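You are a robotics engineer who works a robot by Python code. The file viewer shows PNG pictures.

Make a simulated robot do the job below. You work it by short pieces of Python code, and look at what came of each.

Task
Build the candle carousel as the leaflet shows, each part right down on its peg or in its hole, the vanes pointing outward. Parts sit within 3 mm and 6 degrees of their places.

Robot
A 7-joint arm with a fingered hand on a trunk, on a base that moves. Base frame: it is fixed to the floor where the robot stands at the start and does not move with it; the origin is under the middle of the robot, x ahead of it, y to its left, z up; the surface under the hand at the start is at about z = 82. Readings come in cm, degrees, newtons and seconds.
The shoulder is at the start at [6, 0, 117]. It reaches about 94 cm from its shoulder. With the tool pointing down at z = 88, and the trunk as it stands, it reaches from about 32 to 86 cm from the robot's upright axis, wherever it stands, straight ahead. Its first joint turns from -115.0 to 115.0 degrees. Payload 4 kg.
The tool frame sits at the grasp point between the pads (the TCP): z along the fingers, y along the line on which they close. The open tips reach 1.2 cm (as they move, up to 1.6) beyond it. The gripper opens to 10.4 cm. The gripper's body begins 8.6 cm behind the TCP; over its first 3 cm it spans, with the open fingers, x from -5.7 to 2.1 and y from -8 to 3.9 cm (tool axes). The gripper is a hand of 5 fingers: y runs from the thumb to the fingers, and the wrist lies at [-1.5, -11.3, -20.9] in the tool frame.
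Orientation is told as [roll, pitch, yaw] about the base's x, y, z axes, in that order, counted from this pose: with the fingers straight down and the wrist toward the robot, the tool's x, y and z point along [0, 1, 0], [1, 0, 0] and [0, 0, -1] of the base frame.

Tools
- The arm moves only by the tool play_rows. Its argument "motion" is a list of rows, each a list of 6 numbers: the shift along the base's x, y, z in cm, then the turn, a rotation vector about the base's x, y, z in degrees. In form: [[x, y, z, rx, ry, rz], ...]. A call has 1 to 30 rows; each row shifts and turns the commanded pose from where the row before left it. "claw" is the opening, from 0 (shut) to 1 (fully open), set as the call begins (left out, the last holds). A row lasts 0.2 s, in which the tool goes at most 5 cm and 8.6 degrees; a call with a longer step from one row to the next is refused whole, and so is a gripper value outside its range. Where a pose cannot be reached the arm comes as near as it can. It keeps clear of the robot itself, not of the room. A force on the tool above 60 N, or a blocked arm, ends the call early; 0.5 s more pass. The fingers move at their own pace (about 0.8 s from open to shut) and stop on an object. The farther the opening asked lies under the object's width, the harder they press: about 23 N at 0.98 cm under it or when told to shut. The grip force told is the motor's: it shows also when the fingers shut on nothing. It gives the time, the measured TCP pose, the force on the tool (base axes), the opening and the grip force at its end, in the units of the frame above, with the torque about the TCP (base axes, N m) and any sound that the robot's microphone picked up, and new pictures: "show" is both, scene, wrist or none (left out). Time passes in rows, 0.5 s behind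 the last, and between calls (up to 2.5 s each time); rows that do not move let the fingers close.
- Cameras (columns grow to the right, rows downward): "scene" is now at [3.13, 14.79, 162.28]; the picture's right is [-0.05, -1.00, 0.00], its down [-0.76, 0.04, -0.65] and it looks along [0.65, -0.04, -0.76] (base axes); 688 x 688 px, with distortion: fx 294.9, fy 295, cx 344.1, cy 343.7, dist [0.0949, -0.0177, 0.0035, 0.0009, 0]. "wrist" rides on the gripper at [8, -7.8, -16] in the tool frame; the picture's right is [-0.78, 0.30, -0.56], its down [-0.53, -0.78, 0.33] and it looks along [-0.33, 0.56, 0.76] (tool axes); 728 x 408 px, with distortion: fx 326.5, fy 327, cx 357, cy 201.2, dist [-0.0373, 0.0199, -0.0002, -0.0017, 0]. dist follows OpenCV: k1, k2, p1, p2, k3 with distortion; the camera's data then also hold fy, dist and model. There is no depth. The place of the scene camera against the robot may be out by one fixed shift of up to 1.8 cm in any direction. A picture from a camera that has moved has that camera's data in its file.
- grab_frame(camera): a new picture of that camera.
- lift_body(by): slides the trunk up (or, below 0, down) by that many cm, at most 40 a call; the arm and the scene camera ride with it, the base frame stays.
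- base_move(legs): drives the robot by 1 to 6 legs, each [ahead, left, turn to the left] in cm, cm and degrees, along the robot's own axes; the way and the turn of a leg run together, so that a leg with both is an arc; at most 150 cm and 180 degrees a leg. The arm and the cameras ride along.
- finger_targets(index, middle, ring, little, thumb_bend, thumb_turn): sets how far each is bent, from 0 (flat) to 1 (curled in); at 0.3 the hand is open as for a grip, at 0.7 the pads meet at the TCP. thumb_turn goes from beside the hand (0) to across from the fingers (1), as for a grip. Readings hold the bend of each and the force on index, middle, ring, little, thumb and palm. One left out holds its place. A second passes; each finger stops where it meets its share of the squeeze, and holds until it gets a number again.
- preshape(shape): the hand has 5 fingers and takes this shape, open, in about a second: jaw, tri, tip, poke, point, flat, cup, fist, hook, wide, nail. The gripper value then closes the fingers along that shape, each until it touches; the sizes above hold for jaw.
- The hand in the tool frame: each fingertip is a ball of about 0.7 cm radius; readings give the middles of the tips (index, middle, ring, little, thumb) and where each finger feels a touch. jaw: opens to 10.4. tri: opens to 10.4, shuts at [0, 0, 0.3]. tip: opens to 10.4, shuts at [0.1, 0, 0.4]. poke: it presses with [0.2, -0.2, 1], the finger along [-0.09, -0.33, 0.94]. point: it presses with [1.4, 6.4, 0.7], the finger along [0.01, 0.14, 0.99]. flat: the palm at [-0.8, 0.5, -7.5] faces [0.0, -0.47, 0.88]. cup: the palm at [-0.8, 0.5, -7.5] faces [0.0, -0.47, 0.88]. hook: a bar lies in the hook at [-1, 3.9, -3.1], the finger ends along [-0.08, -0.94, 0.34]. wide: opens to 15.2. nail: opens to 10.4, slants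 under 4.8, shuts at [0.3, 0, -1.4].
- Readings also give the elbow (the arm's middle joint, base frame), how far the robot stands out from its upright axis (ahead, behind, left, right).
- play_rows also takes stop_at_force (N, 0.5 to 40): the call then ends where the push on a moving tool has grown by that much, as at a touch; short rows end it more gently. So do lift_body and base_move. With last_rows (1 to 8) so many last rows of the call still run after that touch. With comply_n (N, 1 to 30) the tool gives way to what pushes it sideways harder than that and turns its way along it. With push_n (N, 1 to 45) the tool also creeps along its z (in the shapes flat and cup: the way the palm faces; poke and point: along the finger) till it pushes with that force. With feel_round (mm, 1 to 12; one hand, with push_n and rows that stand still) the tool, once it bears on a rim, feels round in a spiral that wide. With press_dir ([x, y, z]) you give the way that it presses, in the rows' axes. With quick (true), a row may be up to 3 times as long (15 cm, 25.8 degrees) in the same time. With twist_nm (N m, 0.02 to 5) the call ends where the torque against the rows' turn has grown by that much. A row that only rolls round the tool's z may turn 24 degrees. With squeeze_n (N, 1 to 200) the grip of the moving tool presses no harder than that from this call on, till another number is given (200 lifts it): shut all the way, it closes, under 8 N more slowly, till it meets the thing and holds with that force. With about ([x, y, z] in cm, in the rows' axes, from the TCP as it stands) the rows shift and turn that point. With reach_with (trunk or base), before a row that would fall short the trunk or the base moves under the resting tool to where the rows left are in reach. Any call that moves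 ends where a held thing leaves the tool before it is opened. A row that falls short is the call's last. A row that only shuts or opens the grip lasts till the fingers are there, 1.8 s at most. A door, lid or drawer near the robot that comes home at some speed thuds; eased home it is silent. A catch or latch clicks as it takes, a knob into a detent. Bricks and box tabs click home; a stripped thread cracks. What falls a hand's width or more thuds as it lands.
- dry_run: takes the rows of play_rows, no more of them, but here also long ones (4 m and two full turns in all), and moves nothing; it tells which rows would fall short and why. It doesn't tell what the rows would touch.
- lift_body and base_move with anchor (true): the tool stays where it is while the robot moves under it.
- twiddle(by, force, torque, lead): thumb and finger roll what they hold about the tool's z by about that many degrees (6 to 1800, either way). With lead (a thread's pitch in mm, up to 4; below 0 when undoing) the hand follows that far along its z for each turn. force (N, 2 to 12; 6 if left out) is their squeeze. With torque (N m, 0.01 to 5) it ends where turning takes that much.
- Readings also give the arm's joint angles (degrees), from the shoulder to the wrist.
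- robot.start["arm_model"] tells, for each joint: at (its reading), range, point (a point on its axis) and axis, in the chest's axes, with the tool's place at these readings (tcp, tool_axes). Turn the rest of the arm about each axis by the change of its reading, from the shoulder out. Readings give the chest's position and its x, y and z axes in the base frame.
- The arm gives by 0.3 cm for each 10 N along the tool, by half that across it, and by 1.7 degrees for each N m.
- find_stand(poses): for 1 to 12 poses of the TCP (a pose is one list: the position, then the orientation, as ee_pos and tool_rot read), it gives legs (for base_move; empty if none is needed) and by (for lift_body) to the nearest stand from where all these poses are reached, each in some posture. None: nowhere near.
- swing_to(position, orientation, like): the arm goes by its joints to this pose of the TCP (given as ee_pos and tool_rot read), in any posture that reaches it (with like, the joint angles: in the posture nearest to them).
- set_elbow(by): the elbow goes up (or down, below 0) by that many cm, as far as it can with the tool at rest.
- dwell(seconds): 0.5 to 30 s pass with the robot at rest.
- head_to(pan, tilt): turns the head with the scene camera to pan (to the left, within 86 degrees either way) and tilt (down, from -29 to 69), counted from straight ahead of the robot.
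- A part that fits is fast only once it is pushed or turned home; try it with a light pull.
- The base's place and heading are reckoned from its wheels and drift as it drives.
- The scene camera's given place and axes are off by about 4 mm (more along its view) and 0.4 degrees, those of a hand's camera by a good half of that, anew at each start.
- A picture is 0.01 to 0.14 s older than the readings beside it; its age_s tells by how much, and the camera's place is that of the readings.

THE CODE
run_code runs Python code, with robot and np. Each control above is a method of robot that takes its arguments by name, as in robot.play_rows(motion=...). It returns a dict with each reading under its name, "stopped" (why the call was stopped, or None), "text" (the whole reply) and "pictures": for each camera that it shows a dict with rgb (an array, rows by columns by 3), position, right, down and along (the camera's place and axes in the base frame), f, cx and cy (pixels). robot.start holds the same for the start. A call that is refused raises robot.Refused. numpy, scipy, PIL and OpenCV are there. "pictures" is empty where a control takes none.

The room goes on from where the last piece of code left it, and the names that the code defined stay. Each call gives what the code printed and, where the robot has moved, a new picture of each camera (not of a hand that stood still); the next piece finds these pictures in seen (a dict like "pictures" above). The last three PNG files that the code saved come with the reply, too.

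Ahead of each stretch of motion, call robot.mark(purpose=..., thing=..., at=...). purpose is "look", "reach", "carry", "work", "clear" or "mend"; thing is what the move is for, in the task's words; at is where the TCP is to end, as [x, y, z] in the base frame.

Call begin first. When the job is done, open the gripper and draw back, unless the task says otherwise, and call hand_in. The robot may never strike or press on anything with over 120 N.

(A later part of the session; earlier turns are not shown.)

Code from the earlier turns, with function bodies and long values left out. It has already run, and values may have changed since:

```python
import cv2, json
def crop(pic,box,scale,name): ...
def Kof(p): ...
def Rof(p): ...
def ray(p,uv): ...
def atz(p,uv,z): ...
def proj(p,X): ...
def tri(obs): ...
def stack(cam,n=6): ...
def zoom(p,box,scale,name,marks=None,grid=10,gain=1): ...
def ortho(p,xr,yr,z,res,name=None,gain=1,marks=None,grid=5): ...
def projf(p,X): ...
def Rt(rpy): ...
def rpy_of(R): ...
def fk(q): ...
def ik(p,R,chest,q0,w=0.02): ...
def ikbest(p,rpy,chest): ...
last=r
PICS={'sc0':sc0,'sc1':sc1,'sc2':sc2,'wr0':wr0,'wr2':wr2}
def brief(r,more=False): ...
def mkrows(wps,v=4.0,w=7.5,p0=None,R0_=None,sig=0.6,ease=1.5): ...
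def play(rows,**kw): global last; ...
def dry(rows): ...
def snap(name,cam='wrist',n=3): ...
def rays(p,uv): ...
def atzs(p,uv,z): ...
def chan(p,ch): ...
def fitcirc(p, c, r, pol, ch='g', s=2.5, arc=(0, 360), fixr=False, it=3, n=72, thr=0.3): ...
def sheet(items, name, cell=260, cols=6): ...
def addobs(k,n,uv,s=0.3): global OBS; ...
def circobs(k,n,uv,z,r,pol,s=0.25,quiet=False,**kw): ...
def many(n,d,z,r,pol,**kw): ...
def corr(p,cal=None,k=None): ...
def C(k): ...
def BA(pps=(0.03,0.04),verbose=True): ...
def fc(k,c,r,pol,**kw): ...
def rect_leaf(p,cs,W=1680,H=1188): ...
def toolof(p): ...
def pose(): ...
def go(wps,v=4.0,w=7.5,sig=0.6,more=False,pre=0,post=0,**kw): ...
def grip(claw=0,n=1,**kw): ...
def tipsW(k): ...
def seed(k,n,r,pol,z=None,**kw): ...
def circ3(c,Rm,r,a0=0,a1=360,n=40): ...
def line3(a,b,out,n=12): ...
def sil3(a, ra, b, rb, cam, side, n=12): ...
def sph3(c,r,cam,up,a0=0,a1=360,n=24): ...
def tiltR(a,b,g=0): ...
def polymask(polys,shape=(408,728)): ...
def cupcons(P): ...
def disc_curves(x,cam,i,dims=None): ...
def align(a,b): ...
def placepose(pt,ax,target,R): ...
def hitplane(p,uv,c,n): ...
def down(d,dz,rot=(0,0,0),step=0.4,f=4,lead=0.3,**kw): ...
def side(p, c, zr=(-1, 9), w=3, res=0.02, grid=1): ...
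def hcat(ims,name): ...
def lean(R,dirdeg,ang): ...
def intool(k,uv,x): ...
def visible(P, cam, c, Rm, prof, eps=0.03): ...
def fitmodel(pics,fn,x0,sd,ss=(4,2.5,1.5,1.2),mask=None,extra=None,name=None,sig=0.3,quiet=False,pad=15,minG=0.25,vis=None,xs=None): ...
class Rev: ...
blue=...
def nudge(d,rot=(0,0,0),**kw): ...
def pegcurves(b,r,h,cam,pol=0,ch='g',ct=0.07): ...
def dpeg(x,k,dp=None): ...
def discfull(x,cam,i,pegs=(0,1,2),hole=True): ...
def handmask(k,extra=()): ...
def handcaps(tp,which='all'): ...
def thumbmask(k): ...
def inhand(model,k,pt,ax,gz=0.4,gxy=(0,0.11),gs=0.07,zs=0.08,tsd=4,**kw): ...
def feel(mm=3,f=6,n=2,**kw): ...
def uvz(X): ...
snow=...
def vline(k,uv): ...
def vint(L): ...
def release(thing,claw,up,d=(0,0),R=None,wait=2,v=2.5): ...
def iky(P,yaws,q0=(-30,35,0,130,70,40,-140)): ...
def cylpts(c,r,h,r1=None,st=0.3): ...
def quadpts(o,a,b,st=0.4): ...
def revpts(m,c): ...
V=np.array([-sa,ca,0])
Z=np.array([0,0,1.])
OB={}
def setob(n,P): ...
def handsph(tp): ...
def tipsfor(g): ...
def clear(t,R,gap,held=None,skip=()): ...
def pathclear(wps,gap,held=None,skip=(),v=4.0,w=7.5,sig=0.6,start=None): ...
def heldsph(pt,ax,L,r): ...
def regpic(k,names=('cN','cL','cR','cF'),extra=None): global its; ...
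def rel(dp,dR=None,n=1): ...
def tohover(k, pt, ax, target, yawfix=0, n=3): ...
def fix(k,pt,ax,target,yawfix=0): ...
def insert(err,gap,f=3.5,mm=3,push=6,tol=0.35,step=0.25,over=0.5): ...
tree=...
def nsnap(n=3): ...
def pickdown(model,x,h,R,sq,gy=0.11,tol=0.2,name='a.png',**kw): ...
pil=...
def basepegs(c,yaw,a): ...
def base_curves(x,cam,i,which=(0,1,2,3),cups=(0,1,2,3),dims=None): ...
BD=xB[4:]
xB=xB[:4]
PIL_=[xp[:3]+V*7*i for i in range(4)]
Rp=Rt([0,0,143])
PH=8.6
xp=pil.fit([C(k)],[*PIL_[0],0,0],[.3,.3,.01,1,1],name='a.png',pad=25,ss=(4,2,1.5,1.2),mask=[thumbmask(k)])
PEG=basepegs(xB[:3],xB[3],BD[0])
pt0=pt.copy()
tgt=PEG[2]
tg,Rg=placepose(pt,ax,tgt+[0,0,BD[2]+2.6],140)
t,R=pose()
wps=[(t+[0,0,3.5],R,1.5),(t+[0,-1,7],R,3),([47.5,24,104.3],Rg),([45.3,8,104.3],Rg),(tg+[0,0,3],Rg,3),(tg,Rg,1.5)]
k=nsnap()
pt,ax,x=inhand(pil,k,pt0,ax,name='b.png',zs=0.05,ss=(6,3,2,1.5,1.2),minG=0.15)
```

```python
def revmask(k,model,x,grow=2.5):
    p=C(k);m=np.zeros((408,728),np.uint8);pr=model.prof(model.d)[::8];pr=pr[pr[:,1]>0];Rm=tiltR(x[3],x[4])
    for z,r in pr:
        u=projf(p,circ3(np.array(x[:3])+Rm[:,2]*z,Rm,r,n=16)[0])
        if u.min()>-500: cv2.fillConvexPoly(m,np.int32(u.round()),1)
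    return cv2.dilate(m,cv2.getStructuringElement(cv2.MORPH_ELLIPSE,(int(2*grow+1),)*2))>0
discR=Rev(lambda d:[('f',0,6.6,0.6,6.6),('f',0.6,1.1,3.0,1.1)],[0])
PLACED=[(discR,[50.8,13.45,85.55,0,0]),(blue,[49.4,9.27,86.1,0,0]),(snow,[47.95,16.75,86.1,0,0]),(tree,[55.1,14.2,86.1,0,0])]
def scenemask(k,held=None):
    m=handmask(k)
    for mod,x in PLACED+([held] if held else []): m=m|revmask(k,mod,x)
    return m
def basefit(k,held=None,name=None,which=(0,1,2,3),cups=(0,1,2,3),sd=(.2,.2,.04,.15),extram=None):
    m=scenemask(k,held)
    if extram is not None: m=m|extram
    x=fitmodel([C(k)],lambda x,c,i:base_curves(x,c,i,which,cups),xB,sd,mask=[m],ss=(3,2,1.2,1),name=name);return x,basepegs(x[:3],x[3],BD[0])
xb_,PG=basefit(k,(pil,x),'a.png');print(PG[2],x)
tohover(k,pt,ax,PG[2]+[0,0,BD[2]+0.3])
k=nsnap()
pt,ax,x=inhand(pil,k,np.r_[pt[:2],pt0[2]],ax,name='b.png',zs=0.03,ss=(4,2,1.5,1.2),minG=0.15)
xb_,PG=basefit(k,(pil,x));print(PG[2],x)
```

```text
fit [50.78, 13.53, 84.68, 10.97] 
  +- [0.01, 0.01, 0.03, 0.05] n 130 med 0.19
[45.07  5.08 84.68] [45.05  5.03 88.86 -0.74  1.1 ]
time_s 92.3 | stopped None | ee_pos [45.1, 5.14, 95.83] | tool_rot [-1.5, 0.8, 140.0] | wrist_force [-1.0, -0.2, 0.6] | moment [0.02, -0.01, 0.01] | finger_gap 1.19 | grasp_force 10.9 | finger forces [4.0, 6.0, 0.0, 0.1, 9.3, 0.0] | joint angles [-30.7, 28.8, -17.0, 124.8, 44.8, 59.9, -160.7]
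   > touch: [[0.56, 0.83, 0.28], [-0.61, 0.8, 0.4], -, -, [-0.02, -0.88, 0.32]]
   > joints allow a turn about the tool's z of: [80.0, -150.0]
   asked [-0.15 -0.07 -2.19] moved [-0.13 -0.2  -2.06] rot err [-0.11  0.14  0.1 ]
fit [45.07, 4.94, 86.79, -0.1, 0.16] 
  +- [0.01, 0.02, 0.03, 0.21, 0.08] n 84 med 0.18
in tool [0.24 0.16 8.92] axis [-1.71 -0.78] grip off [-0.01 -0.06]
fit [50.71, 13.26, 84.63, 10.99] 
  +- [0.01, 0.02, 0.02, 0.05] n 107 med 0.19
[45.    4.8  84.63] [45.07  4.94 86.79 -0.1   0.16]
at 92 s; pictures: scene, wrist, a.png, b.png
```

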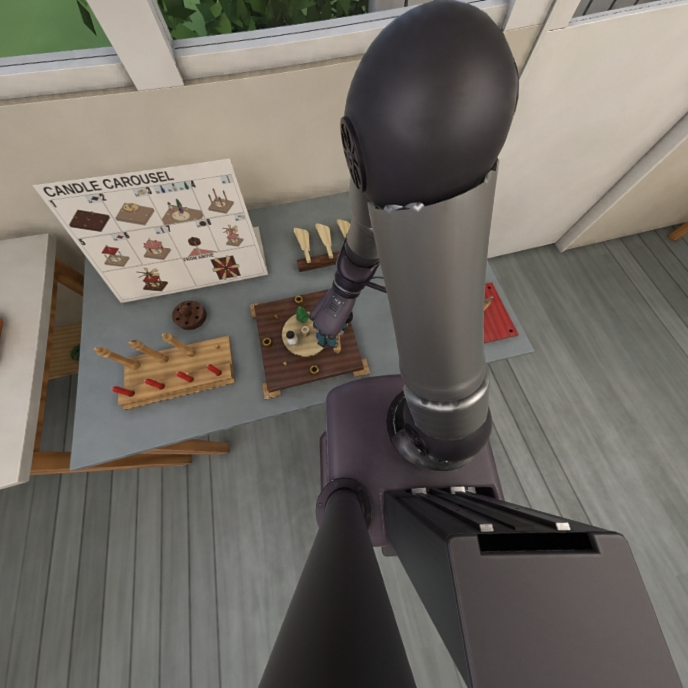

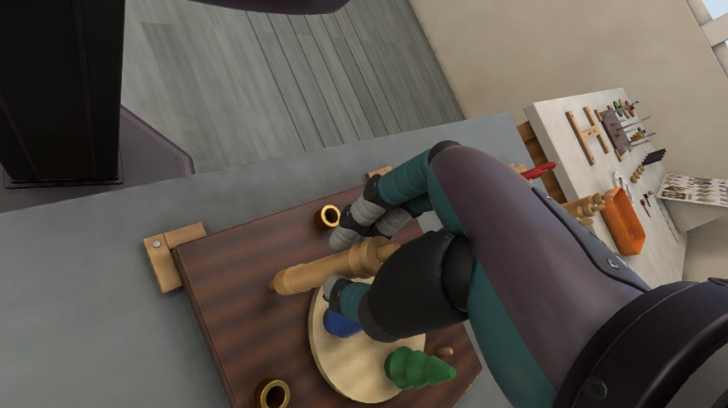

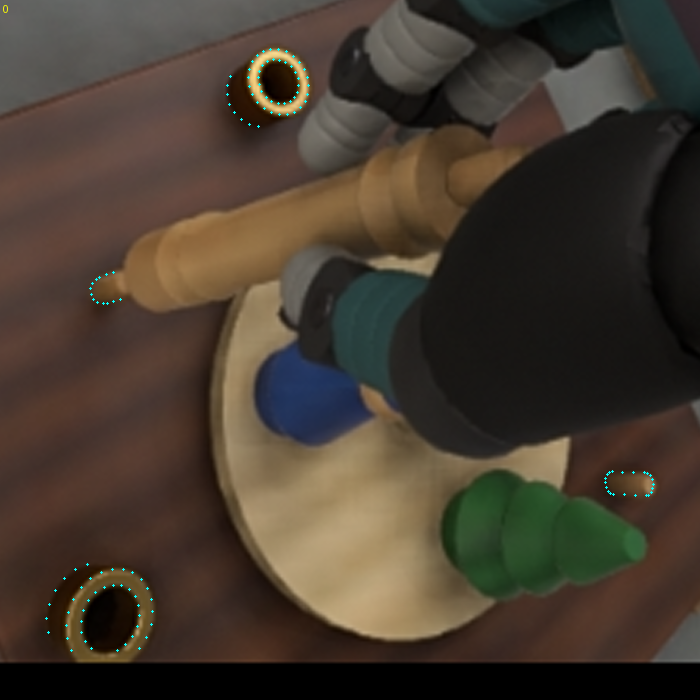

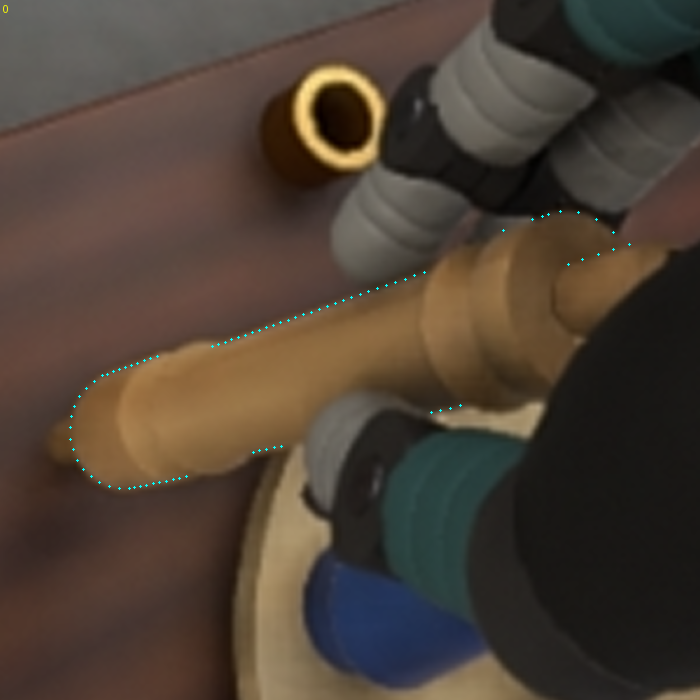

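```python
left=insert([-0.06,-0.13],86.79-84.63,step=0.3)
k=nsnap()
pt,ax,x=inhand(pil,k,np.r_[pt[:2],pt0[2]],ax,name='b.png',zs=0.1,ss=(6,3,1.5,1.2),minG=0.15)
xb_,PG=basefit(k,(pil,x),sd=(.3,.3,.15,.2));print(PG[2],x)
```

```text
time_s 95.0 | stopped stopped in row 10: the force on the tool changed by as much as was asked; the commanded pose now lies on the row's line, as far along as the tool got | ee_pos [45.02, 5.11, 93.62] | tool_rot [-1.5, 0.8, 139.9] | wrist_force [0.3, 0.8, 0.1] | moment [0.03, -0.04, 0.0] | finger_gap 1.19 | grasp_force 12.9 | finger forces [4.9, 8.7, 0.0, 0.0, 12.0, 0.1] | joint angles [-30.2, 32.9, -16.5, 124.9, 47.7, 57.4, -164.5]
tips [[0.87, 1.15, 0.29], [-0.85, 1.19, 0.41], [-2.46, -0.37, -6.54], [-3.68, -0.67, -7.0], [-0.01, -1.53, 0.28]]
   > touch: [[0.63, 0.83, 0.38], [-0.6, 0.8, 0.41], -, -, [0.01, -1.03, 0.34]]
   > joints allow a turn about the tool's z of: [80.0, -150.0]
   > stopped in row 10: the force on the tool changed by as much as was asked; the commanded pose now lies on the row's line, as far along as the tool got
   true [45.02  5.03 93.49] [ -1.46   0.65 139.81] moved [-0.09  0.12 -2.22]
left -0.06
fit [45.0, 5.03, 84.59, -0.12, -0.01] 
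  +- [0.01, 0.03, 0.06, 0.24, 0.08] n 85 med 0.19
in tool [0.24 0.12 8.89] axis [-1.54 -0.56] grip off [ 0.01 -0.07]
fit [50.71, 13.43, 84.66, 10.92] 
  +- [0.01, 0.02, 0.04, 0.06] n 71 med 0.18
[45.    4.98 84.66] [45.    5.03 84.59 -0.12 -0.01]
at 95 s; pictures: scene, wrist, b.png
```

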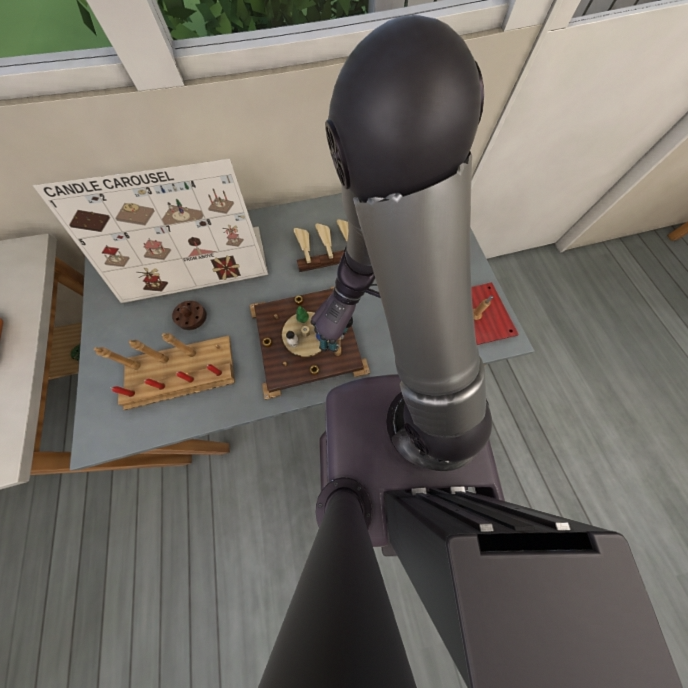

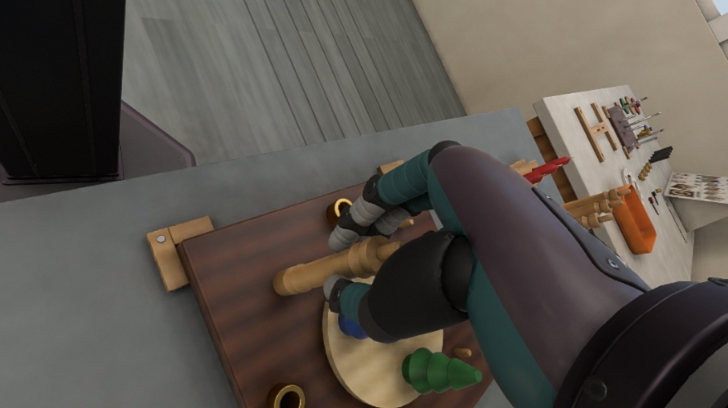

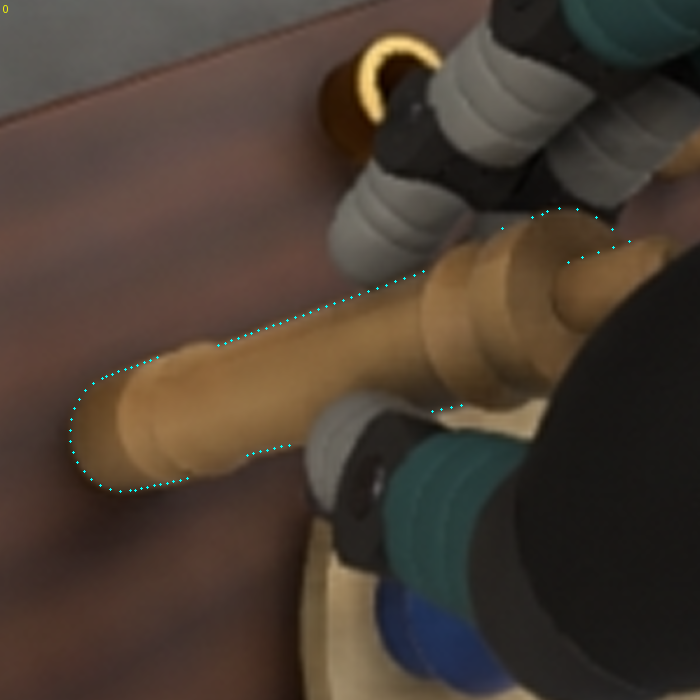

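```python
def pickdown(model,x,h,R,sq,gy=0.11,tol=0.3,name='a.png',**kw):
    tg=x[:3]+[0,0,h]-R@[0,gy,0.38];t,_=pose()
    go([(np.r_[tg[:2],(t[2]+tg[2])/2],R,2.5),(tg,R,1.5)],sig=0.5)
    k=nsnap();t,R_=toolof(PICS[k]);zt=(t[2]+last['ee_pos'][2]+2*tg[2])/4
    x=x.copy();x[2]+=t[2]-zt
    x=model.fit([C(k)],x,[.3,.3,.01,.01,.01],ss=(4,2,1.5,1.2),mask=[thumbmask(k)],**kw)
    d=x[:3]+[0,0,h]-R_@[0,gy,0.38]-t;d[2]=0;print('off',d)
    pt=R_.T@(x[:3]-t)
    if np.linalg.norm(d)>tol: nudge(d);pt=pt-R_.T@d
    grip(0,squeeze_n=sq)
    k=nsnap();t,R_=toolof(PICS[k])
    return inhand(model,k,pt,R_.T@Z,name=name,zs=0.05,gxy=(0,gy),**kw)
def donepillar(j):
    PLACED.append((pil,[*PEG[j],0,0]));setob('P%d'%j,np.r_[cylpts(PEG[j],1.0,12),cylpts(PEG[j],0.4,13.7)])
    release("pillar",0.32,7.0)
def fetch_pillar(i,yaw,nm):
    Rp=Rt([0,0,yaw]);t,R=pose()
    robot.mark(purpose="reach",thing=nm,at=(PIL_[i]+[0,0,PH+.38]).tolist())
    d=PIL_[i]-t;d[2]=0;d/=np.linalg.norm(d)
    wps=[(t+d*4+[0,0,0.8],R),(PIL_[i]-d*2+[0,0,17.2],Rp),(PIL_[i]+[0,0,15.8],Rp,2)]
    _=pathclear(wps,3.4);print(clear(PIL_[i]+[0,0,9],Rp,3.4,skip=('pil%d'%i,)))
    go(wps)
    k=nsnap()
    xp=pil.fit([C(k)],[*PIL_[i],0,0],[.3,.3,.01,.01,.01],name='b.png',pad=25,ss=(5,2,1.5,1.2),mask=[thumbmask(k)],minG=0.15)
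    assert np.linalg.norm(xp[:2]-PIL_[i][:2])<0.45
    out=pickdown(pil,xp,PH,Rp,15,minG=0.15);del OB['pil%d'%i];return out
donepillar(2)
pt,ax,x=fetch_pillar(1,140,"second pillar")
```

```text
time_s 97.7 | stopped None | ee_pos [45.08, 4.95, 100.32] | tool_rot [-1.5, 0.8, 139.8] | wrist_force [-0.4, 0.0, -1.1] | moment [0.0, 0.02, -0.04] | finger_gap 3.38 | grasp_force 0.0 | finger forces [0.0, 0.1, 0.0, 0.0, 0.0, 0.0] | joint angles [-31.6, 20.9, -18.4, 124.4, 39.8, 65.4, -154.0]
   > joints allow a turn about the tool's z of: [90.0, -150.0]
rows 14 clear {'P2': (1.84, 0), 'pil1': (2.0, 13), 'pil2': (3.68, 13)}
every row is in reach

{'leaflet': np.float64(inf), 'blue': np.float64(inf), 'boss': np.float64(inf), 'can0': np.float64(8.977123329912034), 'can1': np.float64(4.493432083907431), 'pil2': np.float64(1.2639211565026245), 'can2': np.float64(5.428250004814527), 'pil3': np.float64(8.151612265187218), 'can3': np.float64(10.303185191580956), 'block': np.float64(6.785808079751891), 'snow': np.float64(inf), 'tree': np.float64(inf), 'P2': np.float64(inf)}
time_s 100.8 | stopped None | ee_pos [47.61, 45.32, 98.98] | tool_rot [0.0, 0.2, 140.1] | wrist_force [-0.3, 0.1, -0.1] | moment [0.02, 0.01, -0.02] | finger_gap 3.38 | grasp_force 0.2 | finger forces [0.0, 0.0, 0.1, 0.0, 0.0, 0.0] | joint angles [-58.7, 56.2, -7.2, 62.3, 47.4, 66.8, -106.7]
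   > joints allow a turn about the tool's z of: [90.0, -50.0]
   true [47.58 45.11 98.9 ] [ -0.06   0.29 140.11]
fit [47.71, 44.82, 82.78, -0.0, -0.0] 
  +- [0.01, 0.02, 0.01, 0.01, 0.01] n 124 med 0.26
time_s 102.4 | stopped None | ee_pos [47.89, 44.86, 91.75] | tool_rot [0.3, -0.1, 140.0] | wrist_force [-0.1, 0.1, 0.6] | moment [0.03, 0.03, -0.01] | finger_gap 3.38 | grasp_force 0.0 | finger forces [0.0, 0.0, 0.1, 0.0, 0.1, 0.1] | joint angles [-57.7, 63.3, -6.3, 62.2, 50.0, 62.4, -112.4]
   > joints allow a turn about the tool's z of: [90.0, -60.0]
   true [48.03 44.73 91.52] [  0.2   -0.21 140.1 ]
fit [47.81, 44.88, 82.6, 0.0, -0.0] 
  +- [0.01, 0.02, 0.01, 0.01, 0.01] n 109 med 0.18
off [-0.14  0.08  0.  ]
time_s 103.9 | stopped None | ee_pos [47.88, 44.86, 91.74] | tool_rot [0.3, -0.1, 140.0] | wrist_force [0.5, 0.2, 0.6] | moment [0.02, -0.02, 0.02] | finger_gap 1.52 | grasp_force 8.8 | finger forces [1.8, 2.2, 0.0, 0.0, 4.1, 0.0] | joint angles [-57.7, 63.3, -6.3, 62.2, 50.0, 62.3, -112.4]
tips [[0.93, 1.46, 0.36], [-0.92, 1.28, 0.47], [-2.43, -0.72, -5.56], [-3.58, -0.81, -6.22], [0.02, -1.5, 0.26]]
   > mean force: [0.02, -0.13, 0.13]
   > touch: [[0.62, 0.9, 0.47], [-0.56, 0.82, 0.4], -, -, [-0.01, -0.93, 0.24]]
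   > joints allow a turn about the tool's z of: [90.0, -60.0]
   true [48.02 44.72 91.51] [  0.19  -0.21 140.09]
fit [47.78, 44.88, 82.6, 0.73, 1.14] 
  +- [0.01, 0.03, 0.05, 0.43, 0.09] n 85 med 0.20
in tool [0.   0.26 8.91] axis [ 0.02 -1.13] grip off [ 0.   -0.02]
at 104 s; pictures: scene, wrist, b.png, a.png
```

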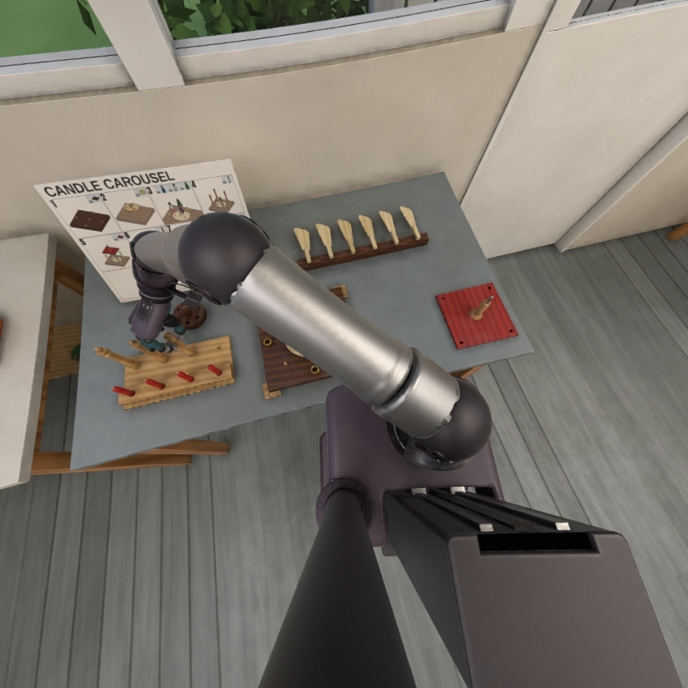

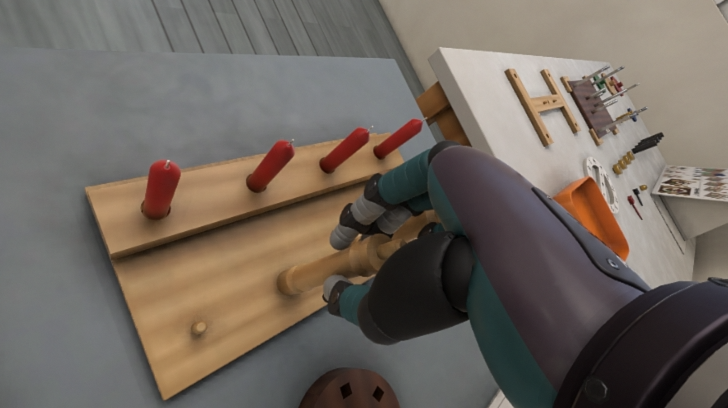

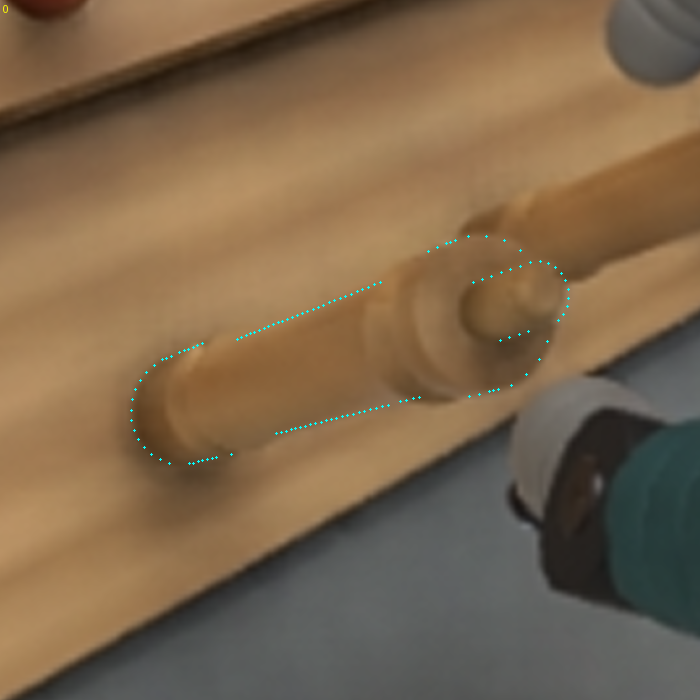

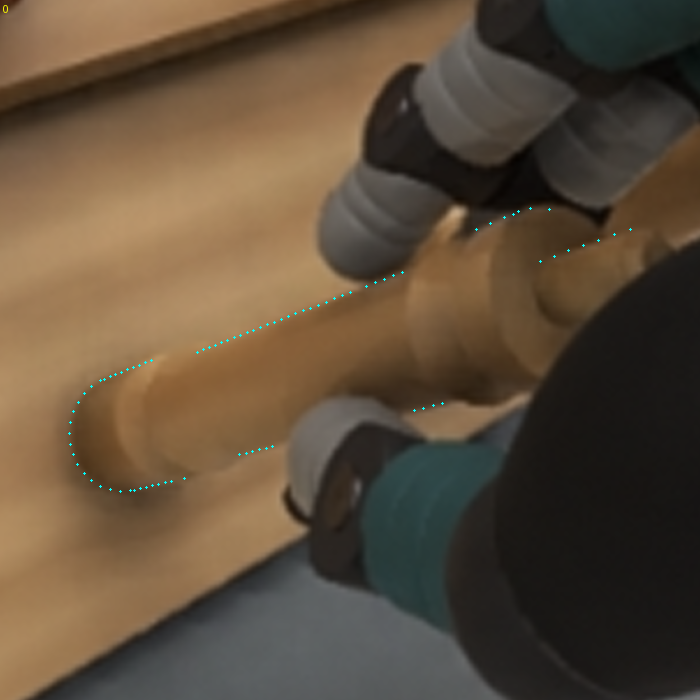

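```python
def carry_pillar(j,yaw,nm,via):
    global pt0
    pt0=pt.copy();tg,Rg=placepose(pt*[0,1,1]+[0.1,0,0],ax,PEG[j]+[0,0,BD[2]+0.6],yaw)
    robot.mark(purpose="carry",thing=nm,at=(tg-[0,0,BD[2]+0.6]).tolist())
    t,R=pose()
    wps=[(t+[0,0,3.5],R,1.5)]+[(v_,Rg) for v_ in via]+[(tg+[0,0,3],Rg,3),(tg,Rg,1.5)]
    _=pathclear(wps,1.4,heldsph(pt,ax,13,1.0))
    return wps
def meas_pillar(j,names=('a.png','b.png'),zs=0.04):
    global pt,ax
    k=nsnap()
    pt,ax,x=inhand(pil,k,np.r_[pt[:2],pt0[2]],ax,name=names[1],zs=zs,ss=(6,3,2,1.5,1.2),minG=0.15)
    xb_,PG=basefit(k,(pil,x),names[0],sd=(.3,.3,.12,.15));print('peg',PG[j],'foot',x,'err',PG[j]-x[:3]);return k,PG[j],x
wps=carry_pillar(3,135,"second pillar onto the far right peg",[[48.5,42,98.5],[54,26,104.3],[59,10,104.3]])
go(wps,more=True)
k,pg,x=meas_pillar(3)
```

```text
rows 19 clear {'can1': (4.87, 0), 'pil2': (1.56, 0), 'tree': (3.2, 12)}
every row is in reach

time_s 108.2 | stopped None | ee_pos [58.93, 7.88, 96.14] | tool_rot [-0.2, 1.0, 134.9] | wrist_force [0.4, -0.5, -0.2] | moment [-0.01, 0.0, 0.0] | finger_gap 1.32 | grasp_force 14.9 | finger forces [6.3, 7.3, 0.0, 0.0, 11.9, 0.0] | joint angles [-26.9, 42.2, -17.4, 97.6, 43.9, 71.3, -149.1]
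tips [[0.91, 1.26, 0.49], [-0.87, 1.39, 0.33], [-2.47, -0.49, -6.54], [-3.75, -0.64, -7.09], [0.03, -1.25, 0.24]]
   > touch: [[0.73, 0.88, 0.36], [-0.73, 0.86, 0.29], -, -, [0.0, -0.77, 0.26]]
   > joints allow a turn about the tool's z of: [360.0, -120.0]
   true [59.01  7.9  95.93] [ -0.22   1.15 134.93]
fit [59.22, 7.86, 87.03, -0.66, -2.15] 
  +- [0.01, 0.02, 0.04, 0.23, 0.07] n 82 med 0.19
in tool [-0.09  0.    8.9 ] axis [0.83 0.83] grip off [0.03 0.02]
fit [50.68, 13.55, 84.44, 11.02] 
  +- [0.01, 0.01, 0.02, 0.05] n 170 med 0.19
peg [59.14  7.85 84.44] foot [59.22  7.86 87.03 -0.66 -2.15] err [-0.08 -0.01 -2.59]
at 108 s; pictures: scene, wrist, b.png, a.png
```

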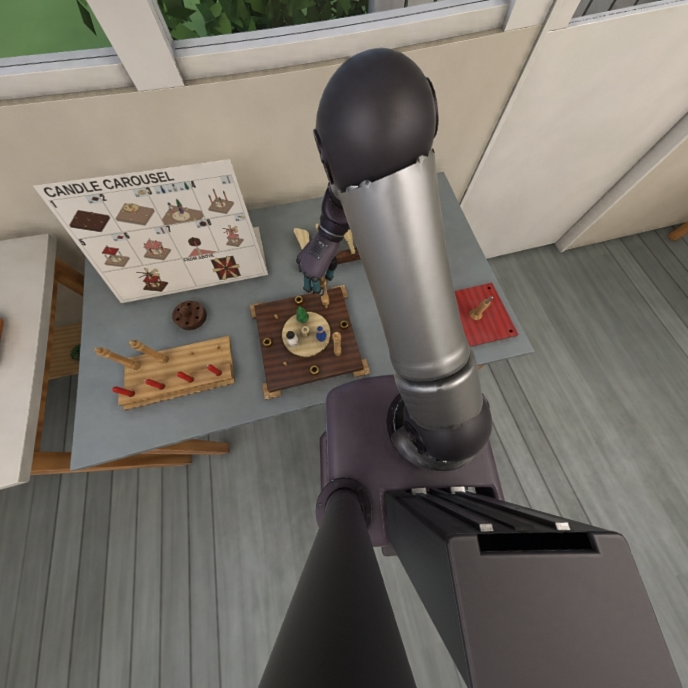

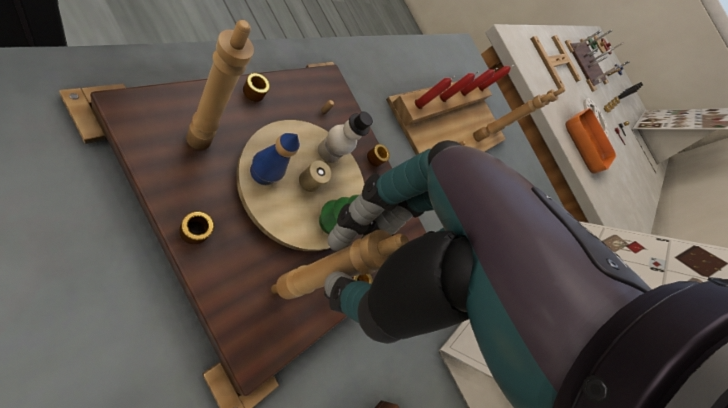

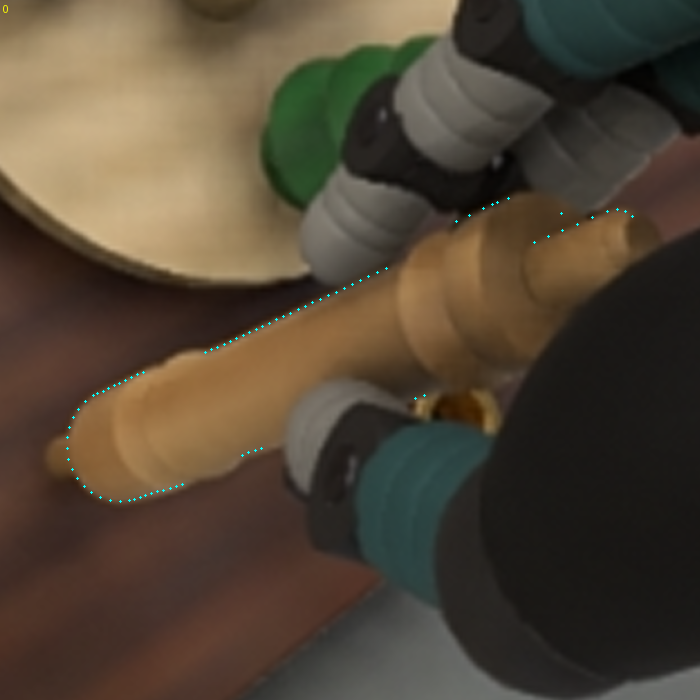

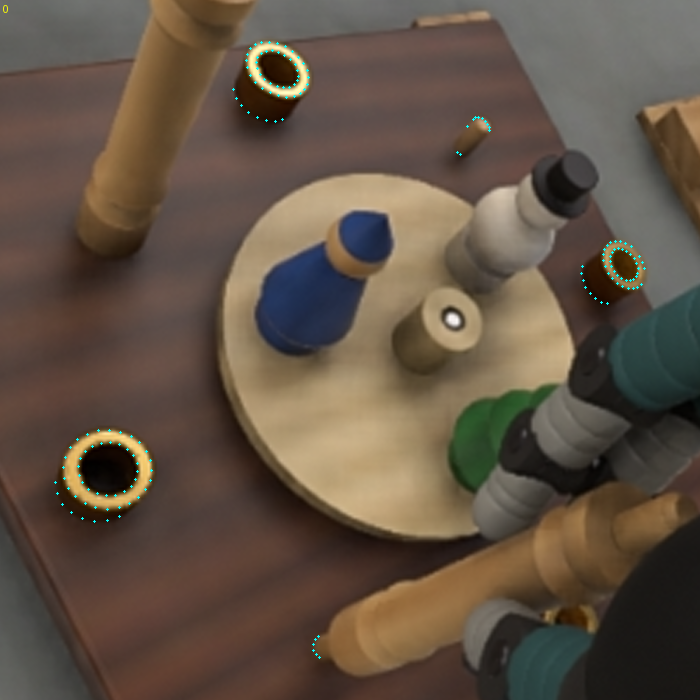

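```python
def seat_pillar(j,k,pg,x):
    for it in range(3):
        e=pg-x[:3]
        if np.hypot(*x[3:5])<0.9 and np.hypot(*e[:2])<0.22: break
        fix(k,pt,ax,pg+[0,0,BD[2]+0.3]);k,pg,x=meas_pillar(j)
    e=pg-x[:3]
    left=insert(0.9*e[:2],-e[2],step=0.3)
    k,pg,x=meas_pillar(j,zs=0.12);return left
seat_pillar(3,k,pg,x)
```

```text
asked [ 0.25 -0.12 -0.6 ] moved [ 0.47 -0.17 -0.54] point err [ 0.23 -0.06  0.07] rot err [-0.05 -0.09  0.03] [0.8, 0.2, -1.3]
fit [59.37, 7.78, 86.49, -0.01, -0.12] 
  +- [0.01, 0.02, 0.04, 0.17, 0.07] n 81 med 0.19
in tool [-0.09 -0.    8.9 ] axis [0.88 0.82] grip off [0.04 0.01]
fit [50.87, 13.46, 84.67, 11.01] 
  +- [0.01, 0.01, 0.02, 0.05] n 161 med 0.20
peg [59.33  7.75 84.67] foot [59.37  7.78 86.49 -0.01 -0.12] err [-0.04 -0.03 -1.82]
time_s 111.4 | stopped stopped in row 9: the force on the tool changed by as much as was asked; the commanded pose now lies on the row's line, as far along as the tool got | ee_pos [59.32, 7.67, 93.36] | tool_rot [1.0, -0.7, 134.9] | wrist_force [0.2, 0.7, 1.2] | moment [-0.01, -0.01, 0.04] | finger_gap 1.42 | grasp_force 15.2 | finger forces [8.3, 8.8, 0.0, 0.0, 13.2, 0.0] | joint angles [-24.9, 47.1, -15.8, 95.2, 44.7, 71.3, -150.3]
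tips [[0.77, 1.32, 0.25], [-0.87, 1.39, 0.33], [-2.47, -0.49, -6.54], [-3.75, -0.64, -7.09], [-0.09, -1.26, 0.16]]
   > touch: [[0.56, 0.81, 0.31], [-0.64, 0.91, 0.24], -, -, [-0.16, -0.71, 0.22]]
   > joints allow a turn about the tool's z of: [360.0, -120.0]
   > stopped in row 9: the force on the tool changed by as much as was asked; the commanded pose now lies on the row's line, as far along as the tool got
   true [59.4   7.72 93.33] [  0.97  -0.76 134.9 ] moved [-0.08 -0.01 -2.06]
left -0.24
fit [59.16, 7.69, 84.65, -0.93, 1.21] 
  +- [0.01, 0.03, 0.07, 0.25, 0.07] n 86 med 0.19
in tool [0.05 0.03 8.68] axis [-0.54  0.56] grip off [-0.03 -0.  ]
fit [50.69, 13.47, 84.61, 10.95] 
  +- [0.01, 0.01, 0.02, 0.05] n 160 med 0.26
peg [59.15  7.76 84.61] foot [59.16  7.69 84.65 -0.93  1.21] err [-0.02  0.07 -0.05]
at 111 s; pictures: scene, wrist, b.png, a.png
```

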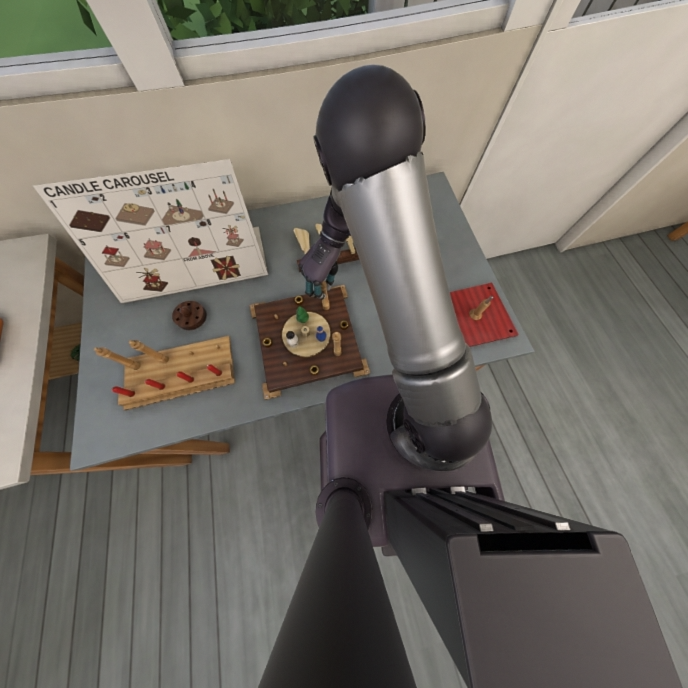

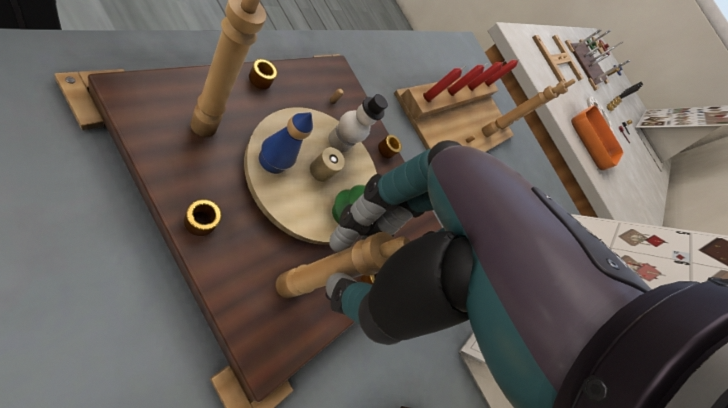

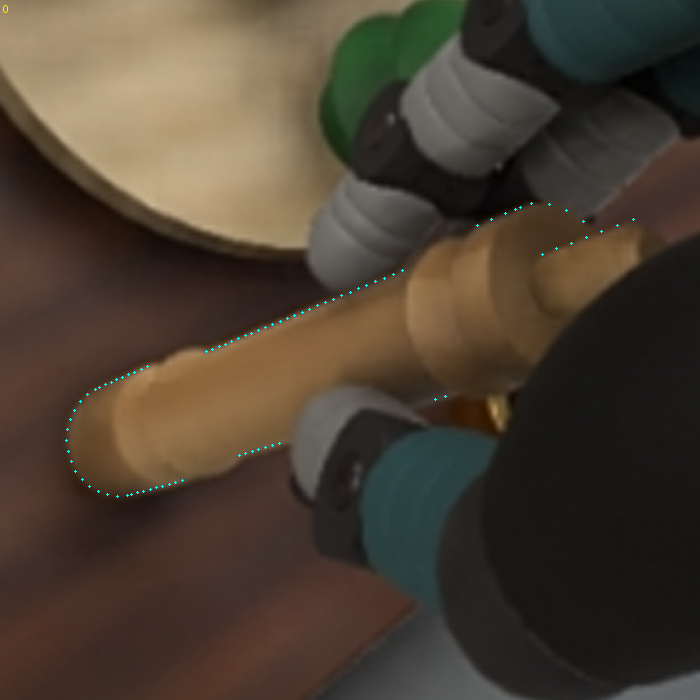

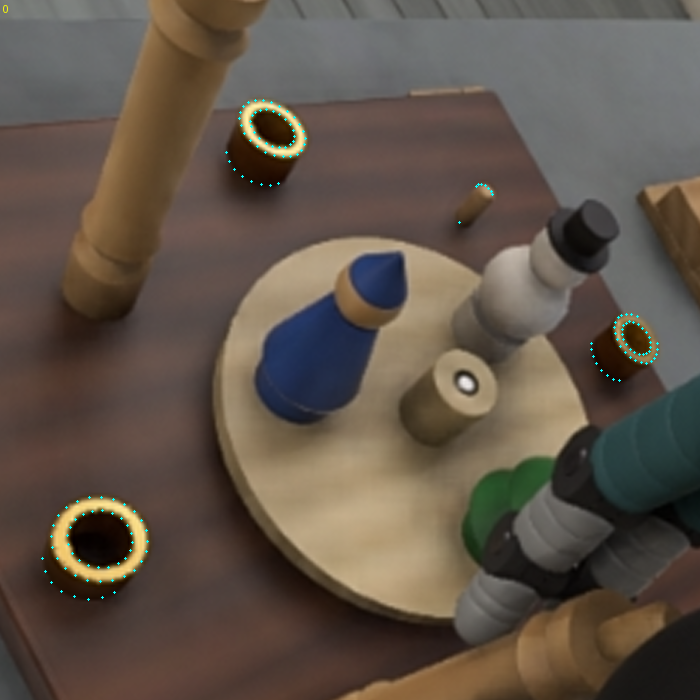

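```python
donepillar(3)
pt,ax,x=fetch_pillar(2,135,"third pillar")
```

```text
time_s 114.0 | stopped None | ee_pos [59.34, 7.77, 100.1] | tool_rot [0.9, -0.7, 135.0] | wrist_force [0.5, 0.2, 0.3] | moment [0.01, 0.04, 0.0] | finger_gap 3.33 | grasp_force 0.0 | finger forces [0.1, 0.0, 0.1, 0.0, 0.0, 0.0] | joint angles [-25.2, 38.6, -16.2, 95.4, 41.0, 77.1, -144.8]
   > joints allow a turn about the tool's z of: [360.0, -110.0]
rows 15 clear {'P3': (1.13, 1), 'pil2': (1.92, 13), 'pil3': (3.51, 14)}
every row is in reach

{'leaflet': np.float64(inf), 'blue': np.float64(inf), 'boss': np.float64(inf), 'can0': np.float64(inf), 'can1': np.float64(9.201575058245929), 'can2': np.float64(4.767242591759433), 'pil3': np.float64(1.3284477390339329), 'can3': np.float64(5.454749764041488), 'block': np.float64(6.8500503826825785), 'snow': np.float64(inf), 'tree': np.float64(inf), 'P2': np.float64(inf), 'P3': np.float64(inf)}
time_s 117.4 | stopped None | ee_pos [46.4, 52.0, 98.79] | tool_rot [0.2, -0.3, 135.1] | wrist_force [0.9, -0.2, 0.1] | moment [-0.01, -0.02, 0.01] | finger_gap 3.32 | grasp_force 0.0 | finger forces [0.0, 0.1, 0.0, 0.0, 0.1, 0.1] | joint angles [-62.4, 63.3, -7.8, 48.8, 48.0, 66.2, -95.1]
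   > joints allow a turn about the tool's z of: [90.0, -30.0]
   true [46.31 51.68 98.8 ] [  0.15  -0.25 135.11]
fit [46.42, 51.63, 82.78, 0.0, -0.0] 
  +- [0.01, 0.02, 0.01, 0.01, 0.01] n 122 med 0.17
time_s 119.0 | stopped None | ee_pos [46.5, 51.87, 92.01] | tool_rot [-0.1, 0.1, 134.6] | wrist_force [0.5, -0.2, -0.3] | moment [-0.01, -0.01, -0.01] | finger_gap 3.32 | grasp_force 0.0 | finger forces [0.1, 0.0, 0.0, 0.0, 0.0, 0.0] | joint angles [-62.1, 69.4, -7.1, 48.9, 49.8, 61.0, -99.4]
   > joints allow a turn about the tool's z of: [90.0, -30.0]
   true [46.53 51.77 91.82] [ -0.13   0.03 134.59]
fit [46.46, 51.75, 82.77, 0.0, -0.0] 
  +- [0.0, 0.02, 0.01, 0.01, 0.01] n 105 med 0.18
off [ 0.   -0.09  0.  ]
time_s 120.8 | stopped None | ee_pos [46.5, 51.84, 91.96] | tool_rot [-0.1, 0.2, 134.6] | wrist_force [0.1, -0.1, -0.8] | moment [0.04, 0.02, 0.02] | finger_gap 1.23 | grasp_force 12.0 | finger forces [5.9, 6.2, 0.1, 0.1, 10.3, 0.1] | joint angles [-62.2, 69.4, -7.1, 48.9, 49.9, 60.9, -99.5]
tips [[0.96, 1.28, 0.41], [-0.9, 1.16, 0.44], [-2.54, -0.72, -6.16], [-3.61, -0.78, -6.69], [0.05, -1.23, 0.31]]
   > mean force: [0.02, 0.19, 0.26]
   > touch: [[0.62, 1.01, 0.39], [-0.56, 0.87, 0.41], -, -, [0.1, -0.8, 0.32]]
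   > joints allow a turn about the tool's z of: [90.0, -30.0]
   true [46.52 51.76 91.78] [ -0.11   0.04 134.58]
fit [46.44, 51.79, 82.71, 0.25, -0.64] 
  +- [0.01, 0.03, 0.04, 0.22, 0.07] n 81 med 0.10
in tool [0.05 0.09 9.07] axis [0.52 0.24] grip off [0.13 0.02]
at 121 s; pictures: scene, wrist, b.png, a.png
```

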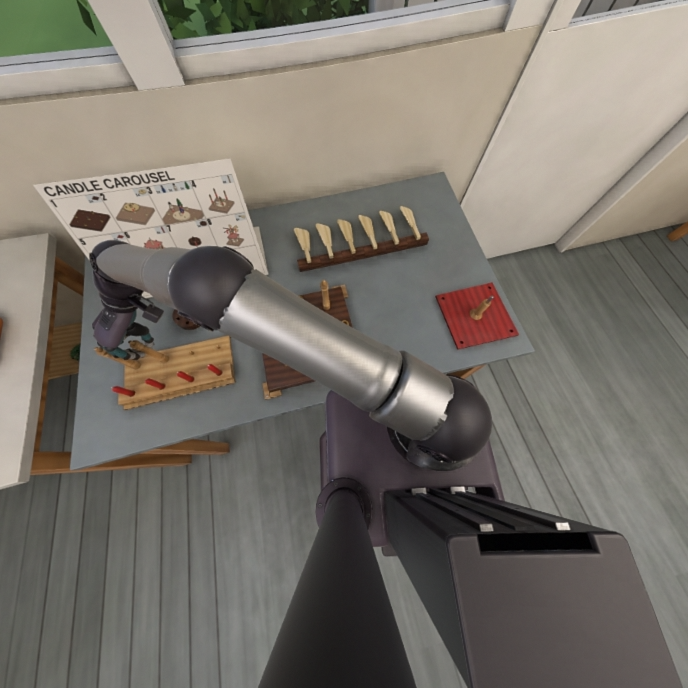

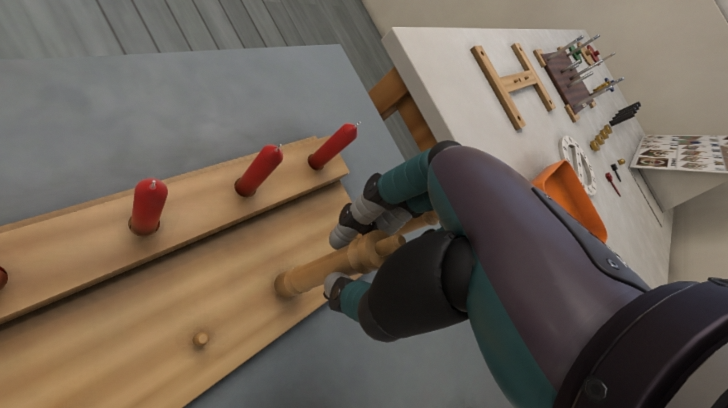

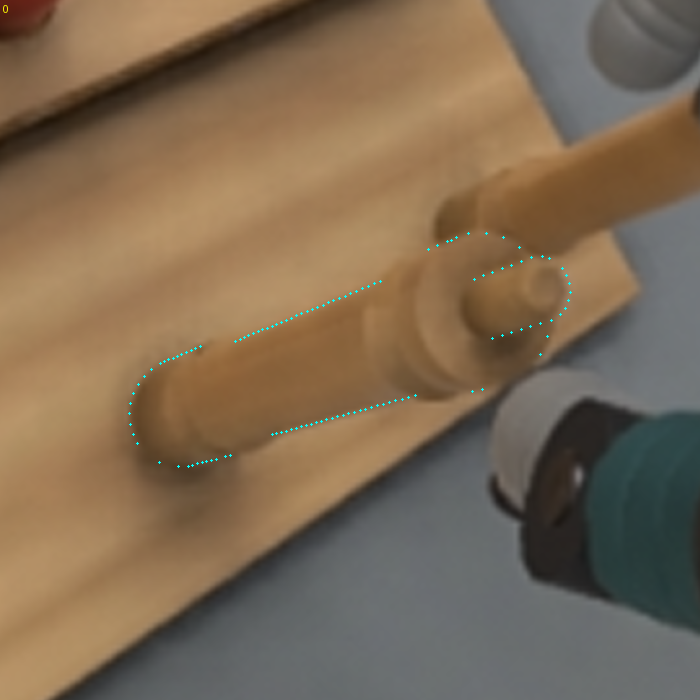

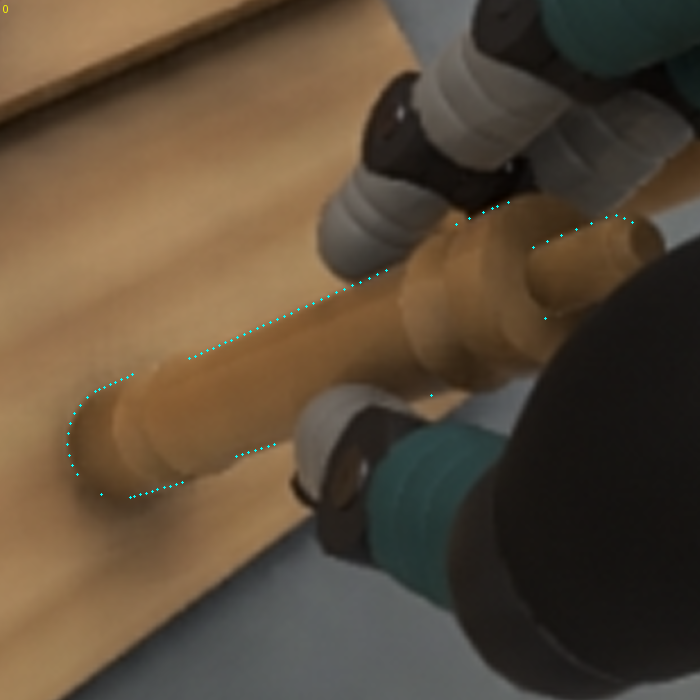

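```python
setob('hub',np.r_[cylpts([57.5,45.5,82.1],4.3,2.6),cylpts([57.5,45.5,82.1],1.2,7)])
wps=carry_pillar(0,135,"third pillar onto the far left peg",[[47.3,48,98.8],[55.5,26,100]])
go(wps,more=True)
k,pg,x=meas_pillar(0)
assert np.hypot(*(pg-x[:3])[:2])<0.8
seat_pillar(0,k,pg,x)
```

```text
rows 16 clear {'pil3': (1.5, 0)}
every row is in reach

time_s 124.5 | stopped None | ee_pos [56.7, 22.05, 96.06] | tool_rot [0.7, 0.1, 135.1] | wrist_force [0.2, 0.4, -0.5] | moment [0.02, 0.03, -0.03] | finger_gap 1.1 | grasp_force 15.0 | finger forces [7.9, 9.0, 0.0, 0.0, 12.9, 0.1] | joint angles [-37.9, 45.9, -10.7, 89.4, 47.9, 67.0, -133.5]
tips [[0.96, 1.28, 0.41], [-0.82, 1.15, 0.41], [-2.47, -0.43, -6.42], [-3.7, -0.54, -7.05], [-0.1, -1.31, 0.3]]
   > touch: [[0.58, 0.97, 0.42], [-0.47, 0.78, 0.58], -, -, [0.03, -0.81, 0.27]]
   > joints allow a turn about the tool's z of: [360.0, -120.0]
   true [56.78 22.01 95.98] [  0.47  -0.02 135.08]
fit [56.55, 21.69, 86.93, -2.5, 0.2] 
  +- [0.01, 0.02, 0.04, 0.2, 0.08] n 89 med 0.25
in tool [ 0.31 -0.07  9.05] axis [-1.44  1.65] grip off [0.1  0.07]
fit [50.89, 13.48, 84.63, 10.97] 
  +- [0.01, 0.01, 0.02, 0.03] n 159 med 0.20
peg [56.6  21.93 84.63] foot [56.55 21.69 86.93 -2.5   0.2 ] err [ 0.04  0.24 -2.3 ]
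   asked [ 0.01 -0.15 -0.3 ] moved [ 0.08 -0.16 -0.2 ] point err [ 0.05 -0.02  0.1 ] rot err [-0.11  0.16 -0.01] [-0.4, -0.1, 0.2]
fit [56.64, 21.92, 86.72, -0.05, 0.17] 
  +- [0.01, 0.02, 0.04, 0.19, 0.08] n 89 med 0.19
in tool [ 0.31 -0.07  9.05] axis [-1.41  1.6 ] grip off [0.1  0.07]
fit [50.96, 13.41, 84.66, 10.97] 
  +- [0.01, 0.01, 0.02, 0.03] n 161 med 0.20
peg [56.67 21.86 84.66] foot [56.64 21.92 86.72 -0.05  0.17] err [ 0.03 -0.06 -2.06]
time_s 127.9 | stopped stopped in row 10: the force on the tool changed by as much as was asked; the commanded pose now lies on the row's line, as far along as the tool got | ee_pos [56.81, 22.03, 93.65] | tool_rot [-1.2, -1.7, 135.2] | wrist_force [-0.2, -0.7, -0.4] | moment [0.02, 0.03, 0.01] | finger_gap 1.1 | grasp_force 14.8 | finger forces [7.8, 6.6, 0.0, 0.0, 13.2, 0.1] | joint angles [-35.3, 48.7, -8.6, 90.1, 50.0, 64.5, -138.3]
tips [[0.96, 1.28, 0.41], [-0.93, 1.25, 0.41], [-2.47, -0.43, -6.42], [-3.7, -0.54, -7.05], [0.07, -1.32, 0.33]]
   > touch: [[0.73, 0.86, 0.37], [-0.55, 0.88, 0.36], -, -, [0.1, -0.87, 0.32]]
   > joints allow a turn about the tool's z of: [360.0, -120.0]
   > stopped in row 10: the force on the tool changed by as much as was asked; the commanded pose now lies on the row's line, as far along as the tool got
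   true [56.73 21.91 93.41] [ -1.16  -1.82 135.1 ] moved [-0.14  0.06 -2.36]
left -0.3
fit [56.33, 21.94, 84.5, -0.29, 1.31] 
  +- [0.01, 0.03, 0.07, 0.26, 0.07] n 88 med 0.19
in tool [0.44 0.02 8.9 ] axis [-2.29  1.09] grip off [0.1  0.07]
fit [50.64, 13.54, 84.57, 10.95] 
  +- [0.01, 0.01, 0.01, 0.03] n 153 med 0.19
peg [56.35 22.   84.57] foot [56.33 21.94 84.5  -0.29  1.31] err [0.02 0.05 0.06]
at 128 s; pictures: scene, wrist, b.png, a.png
```

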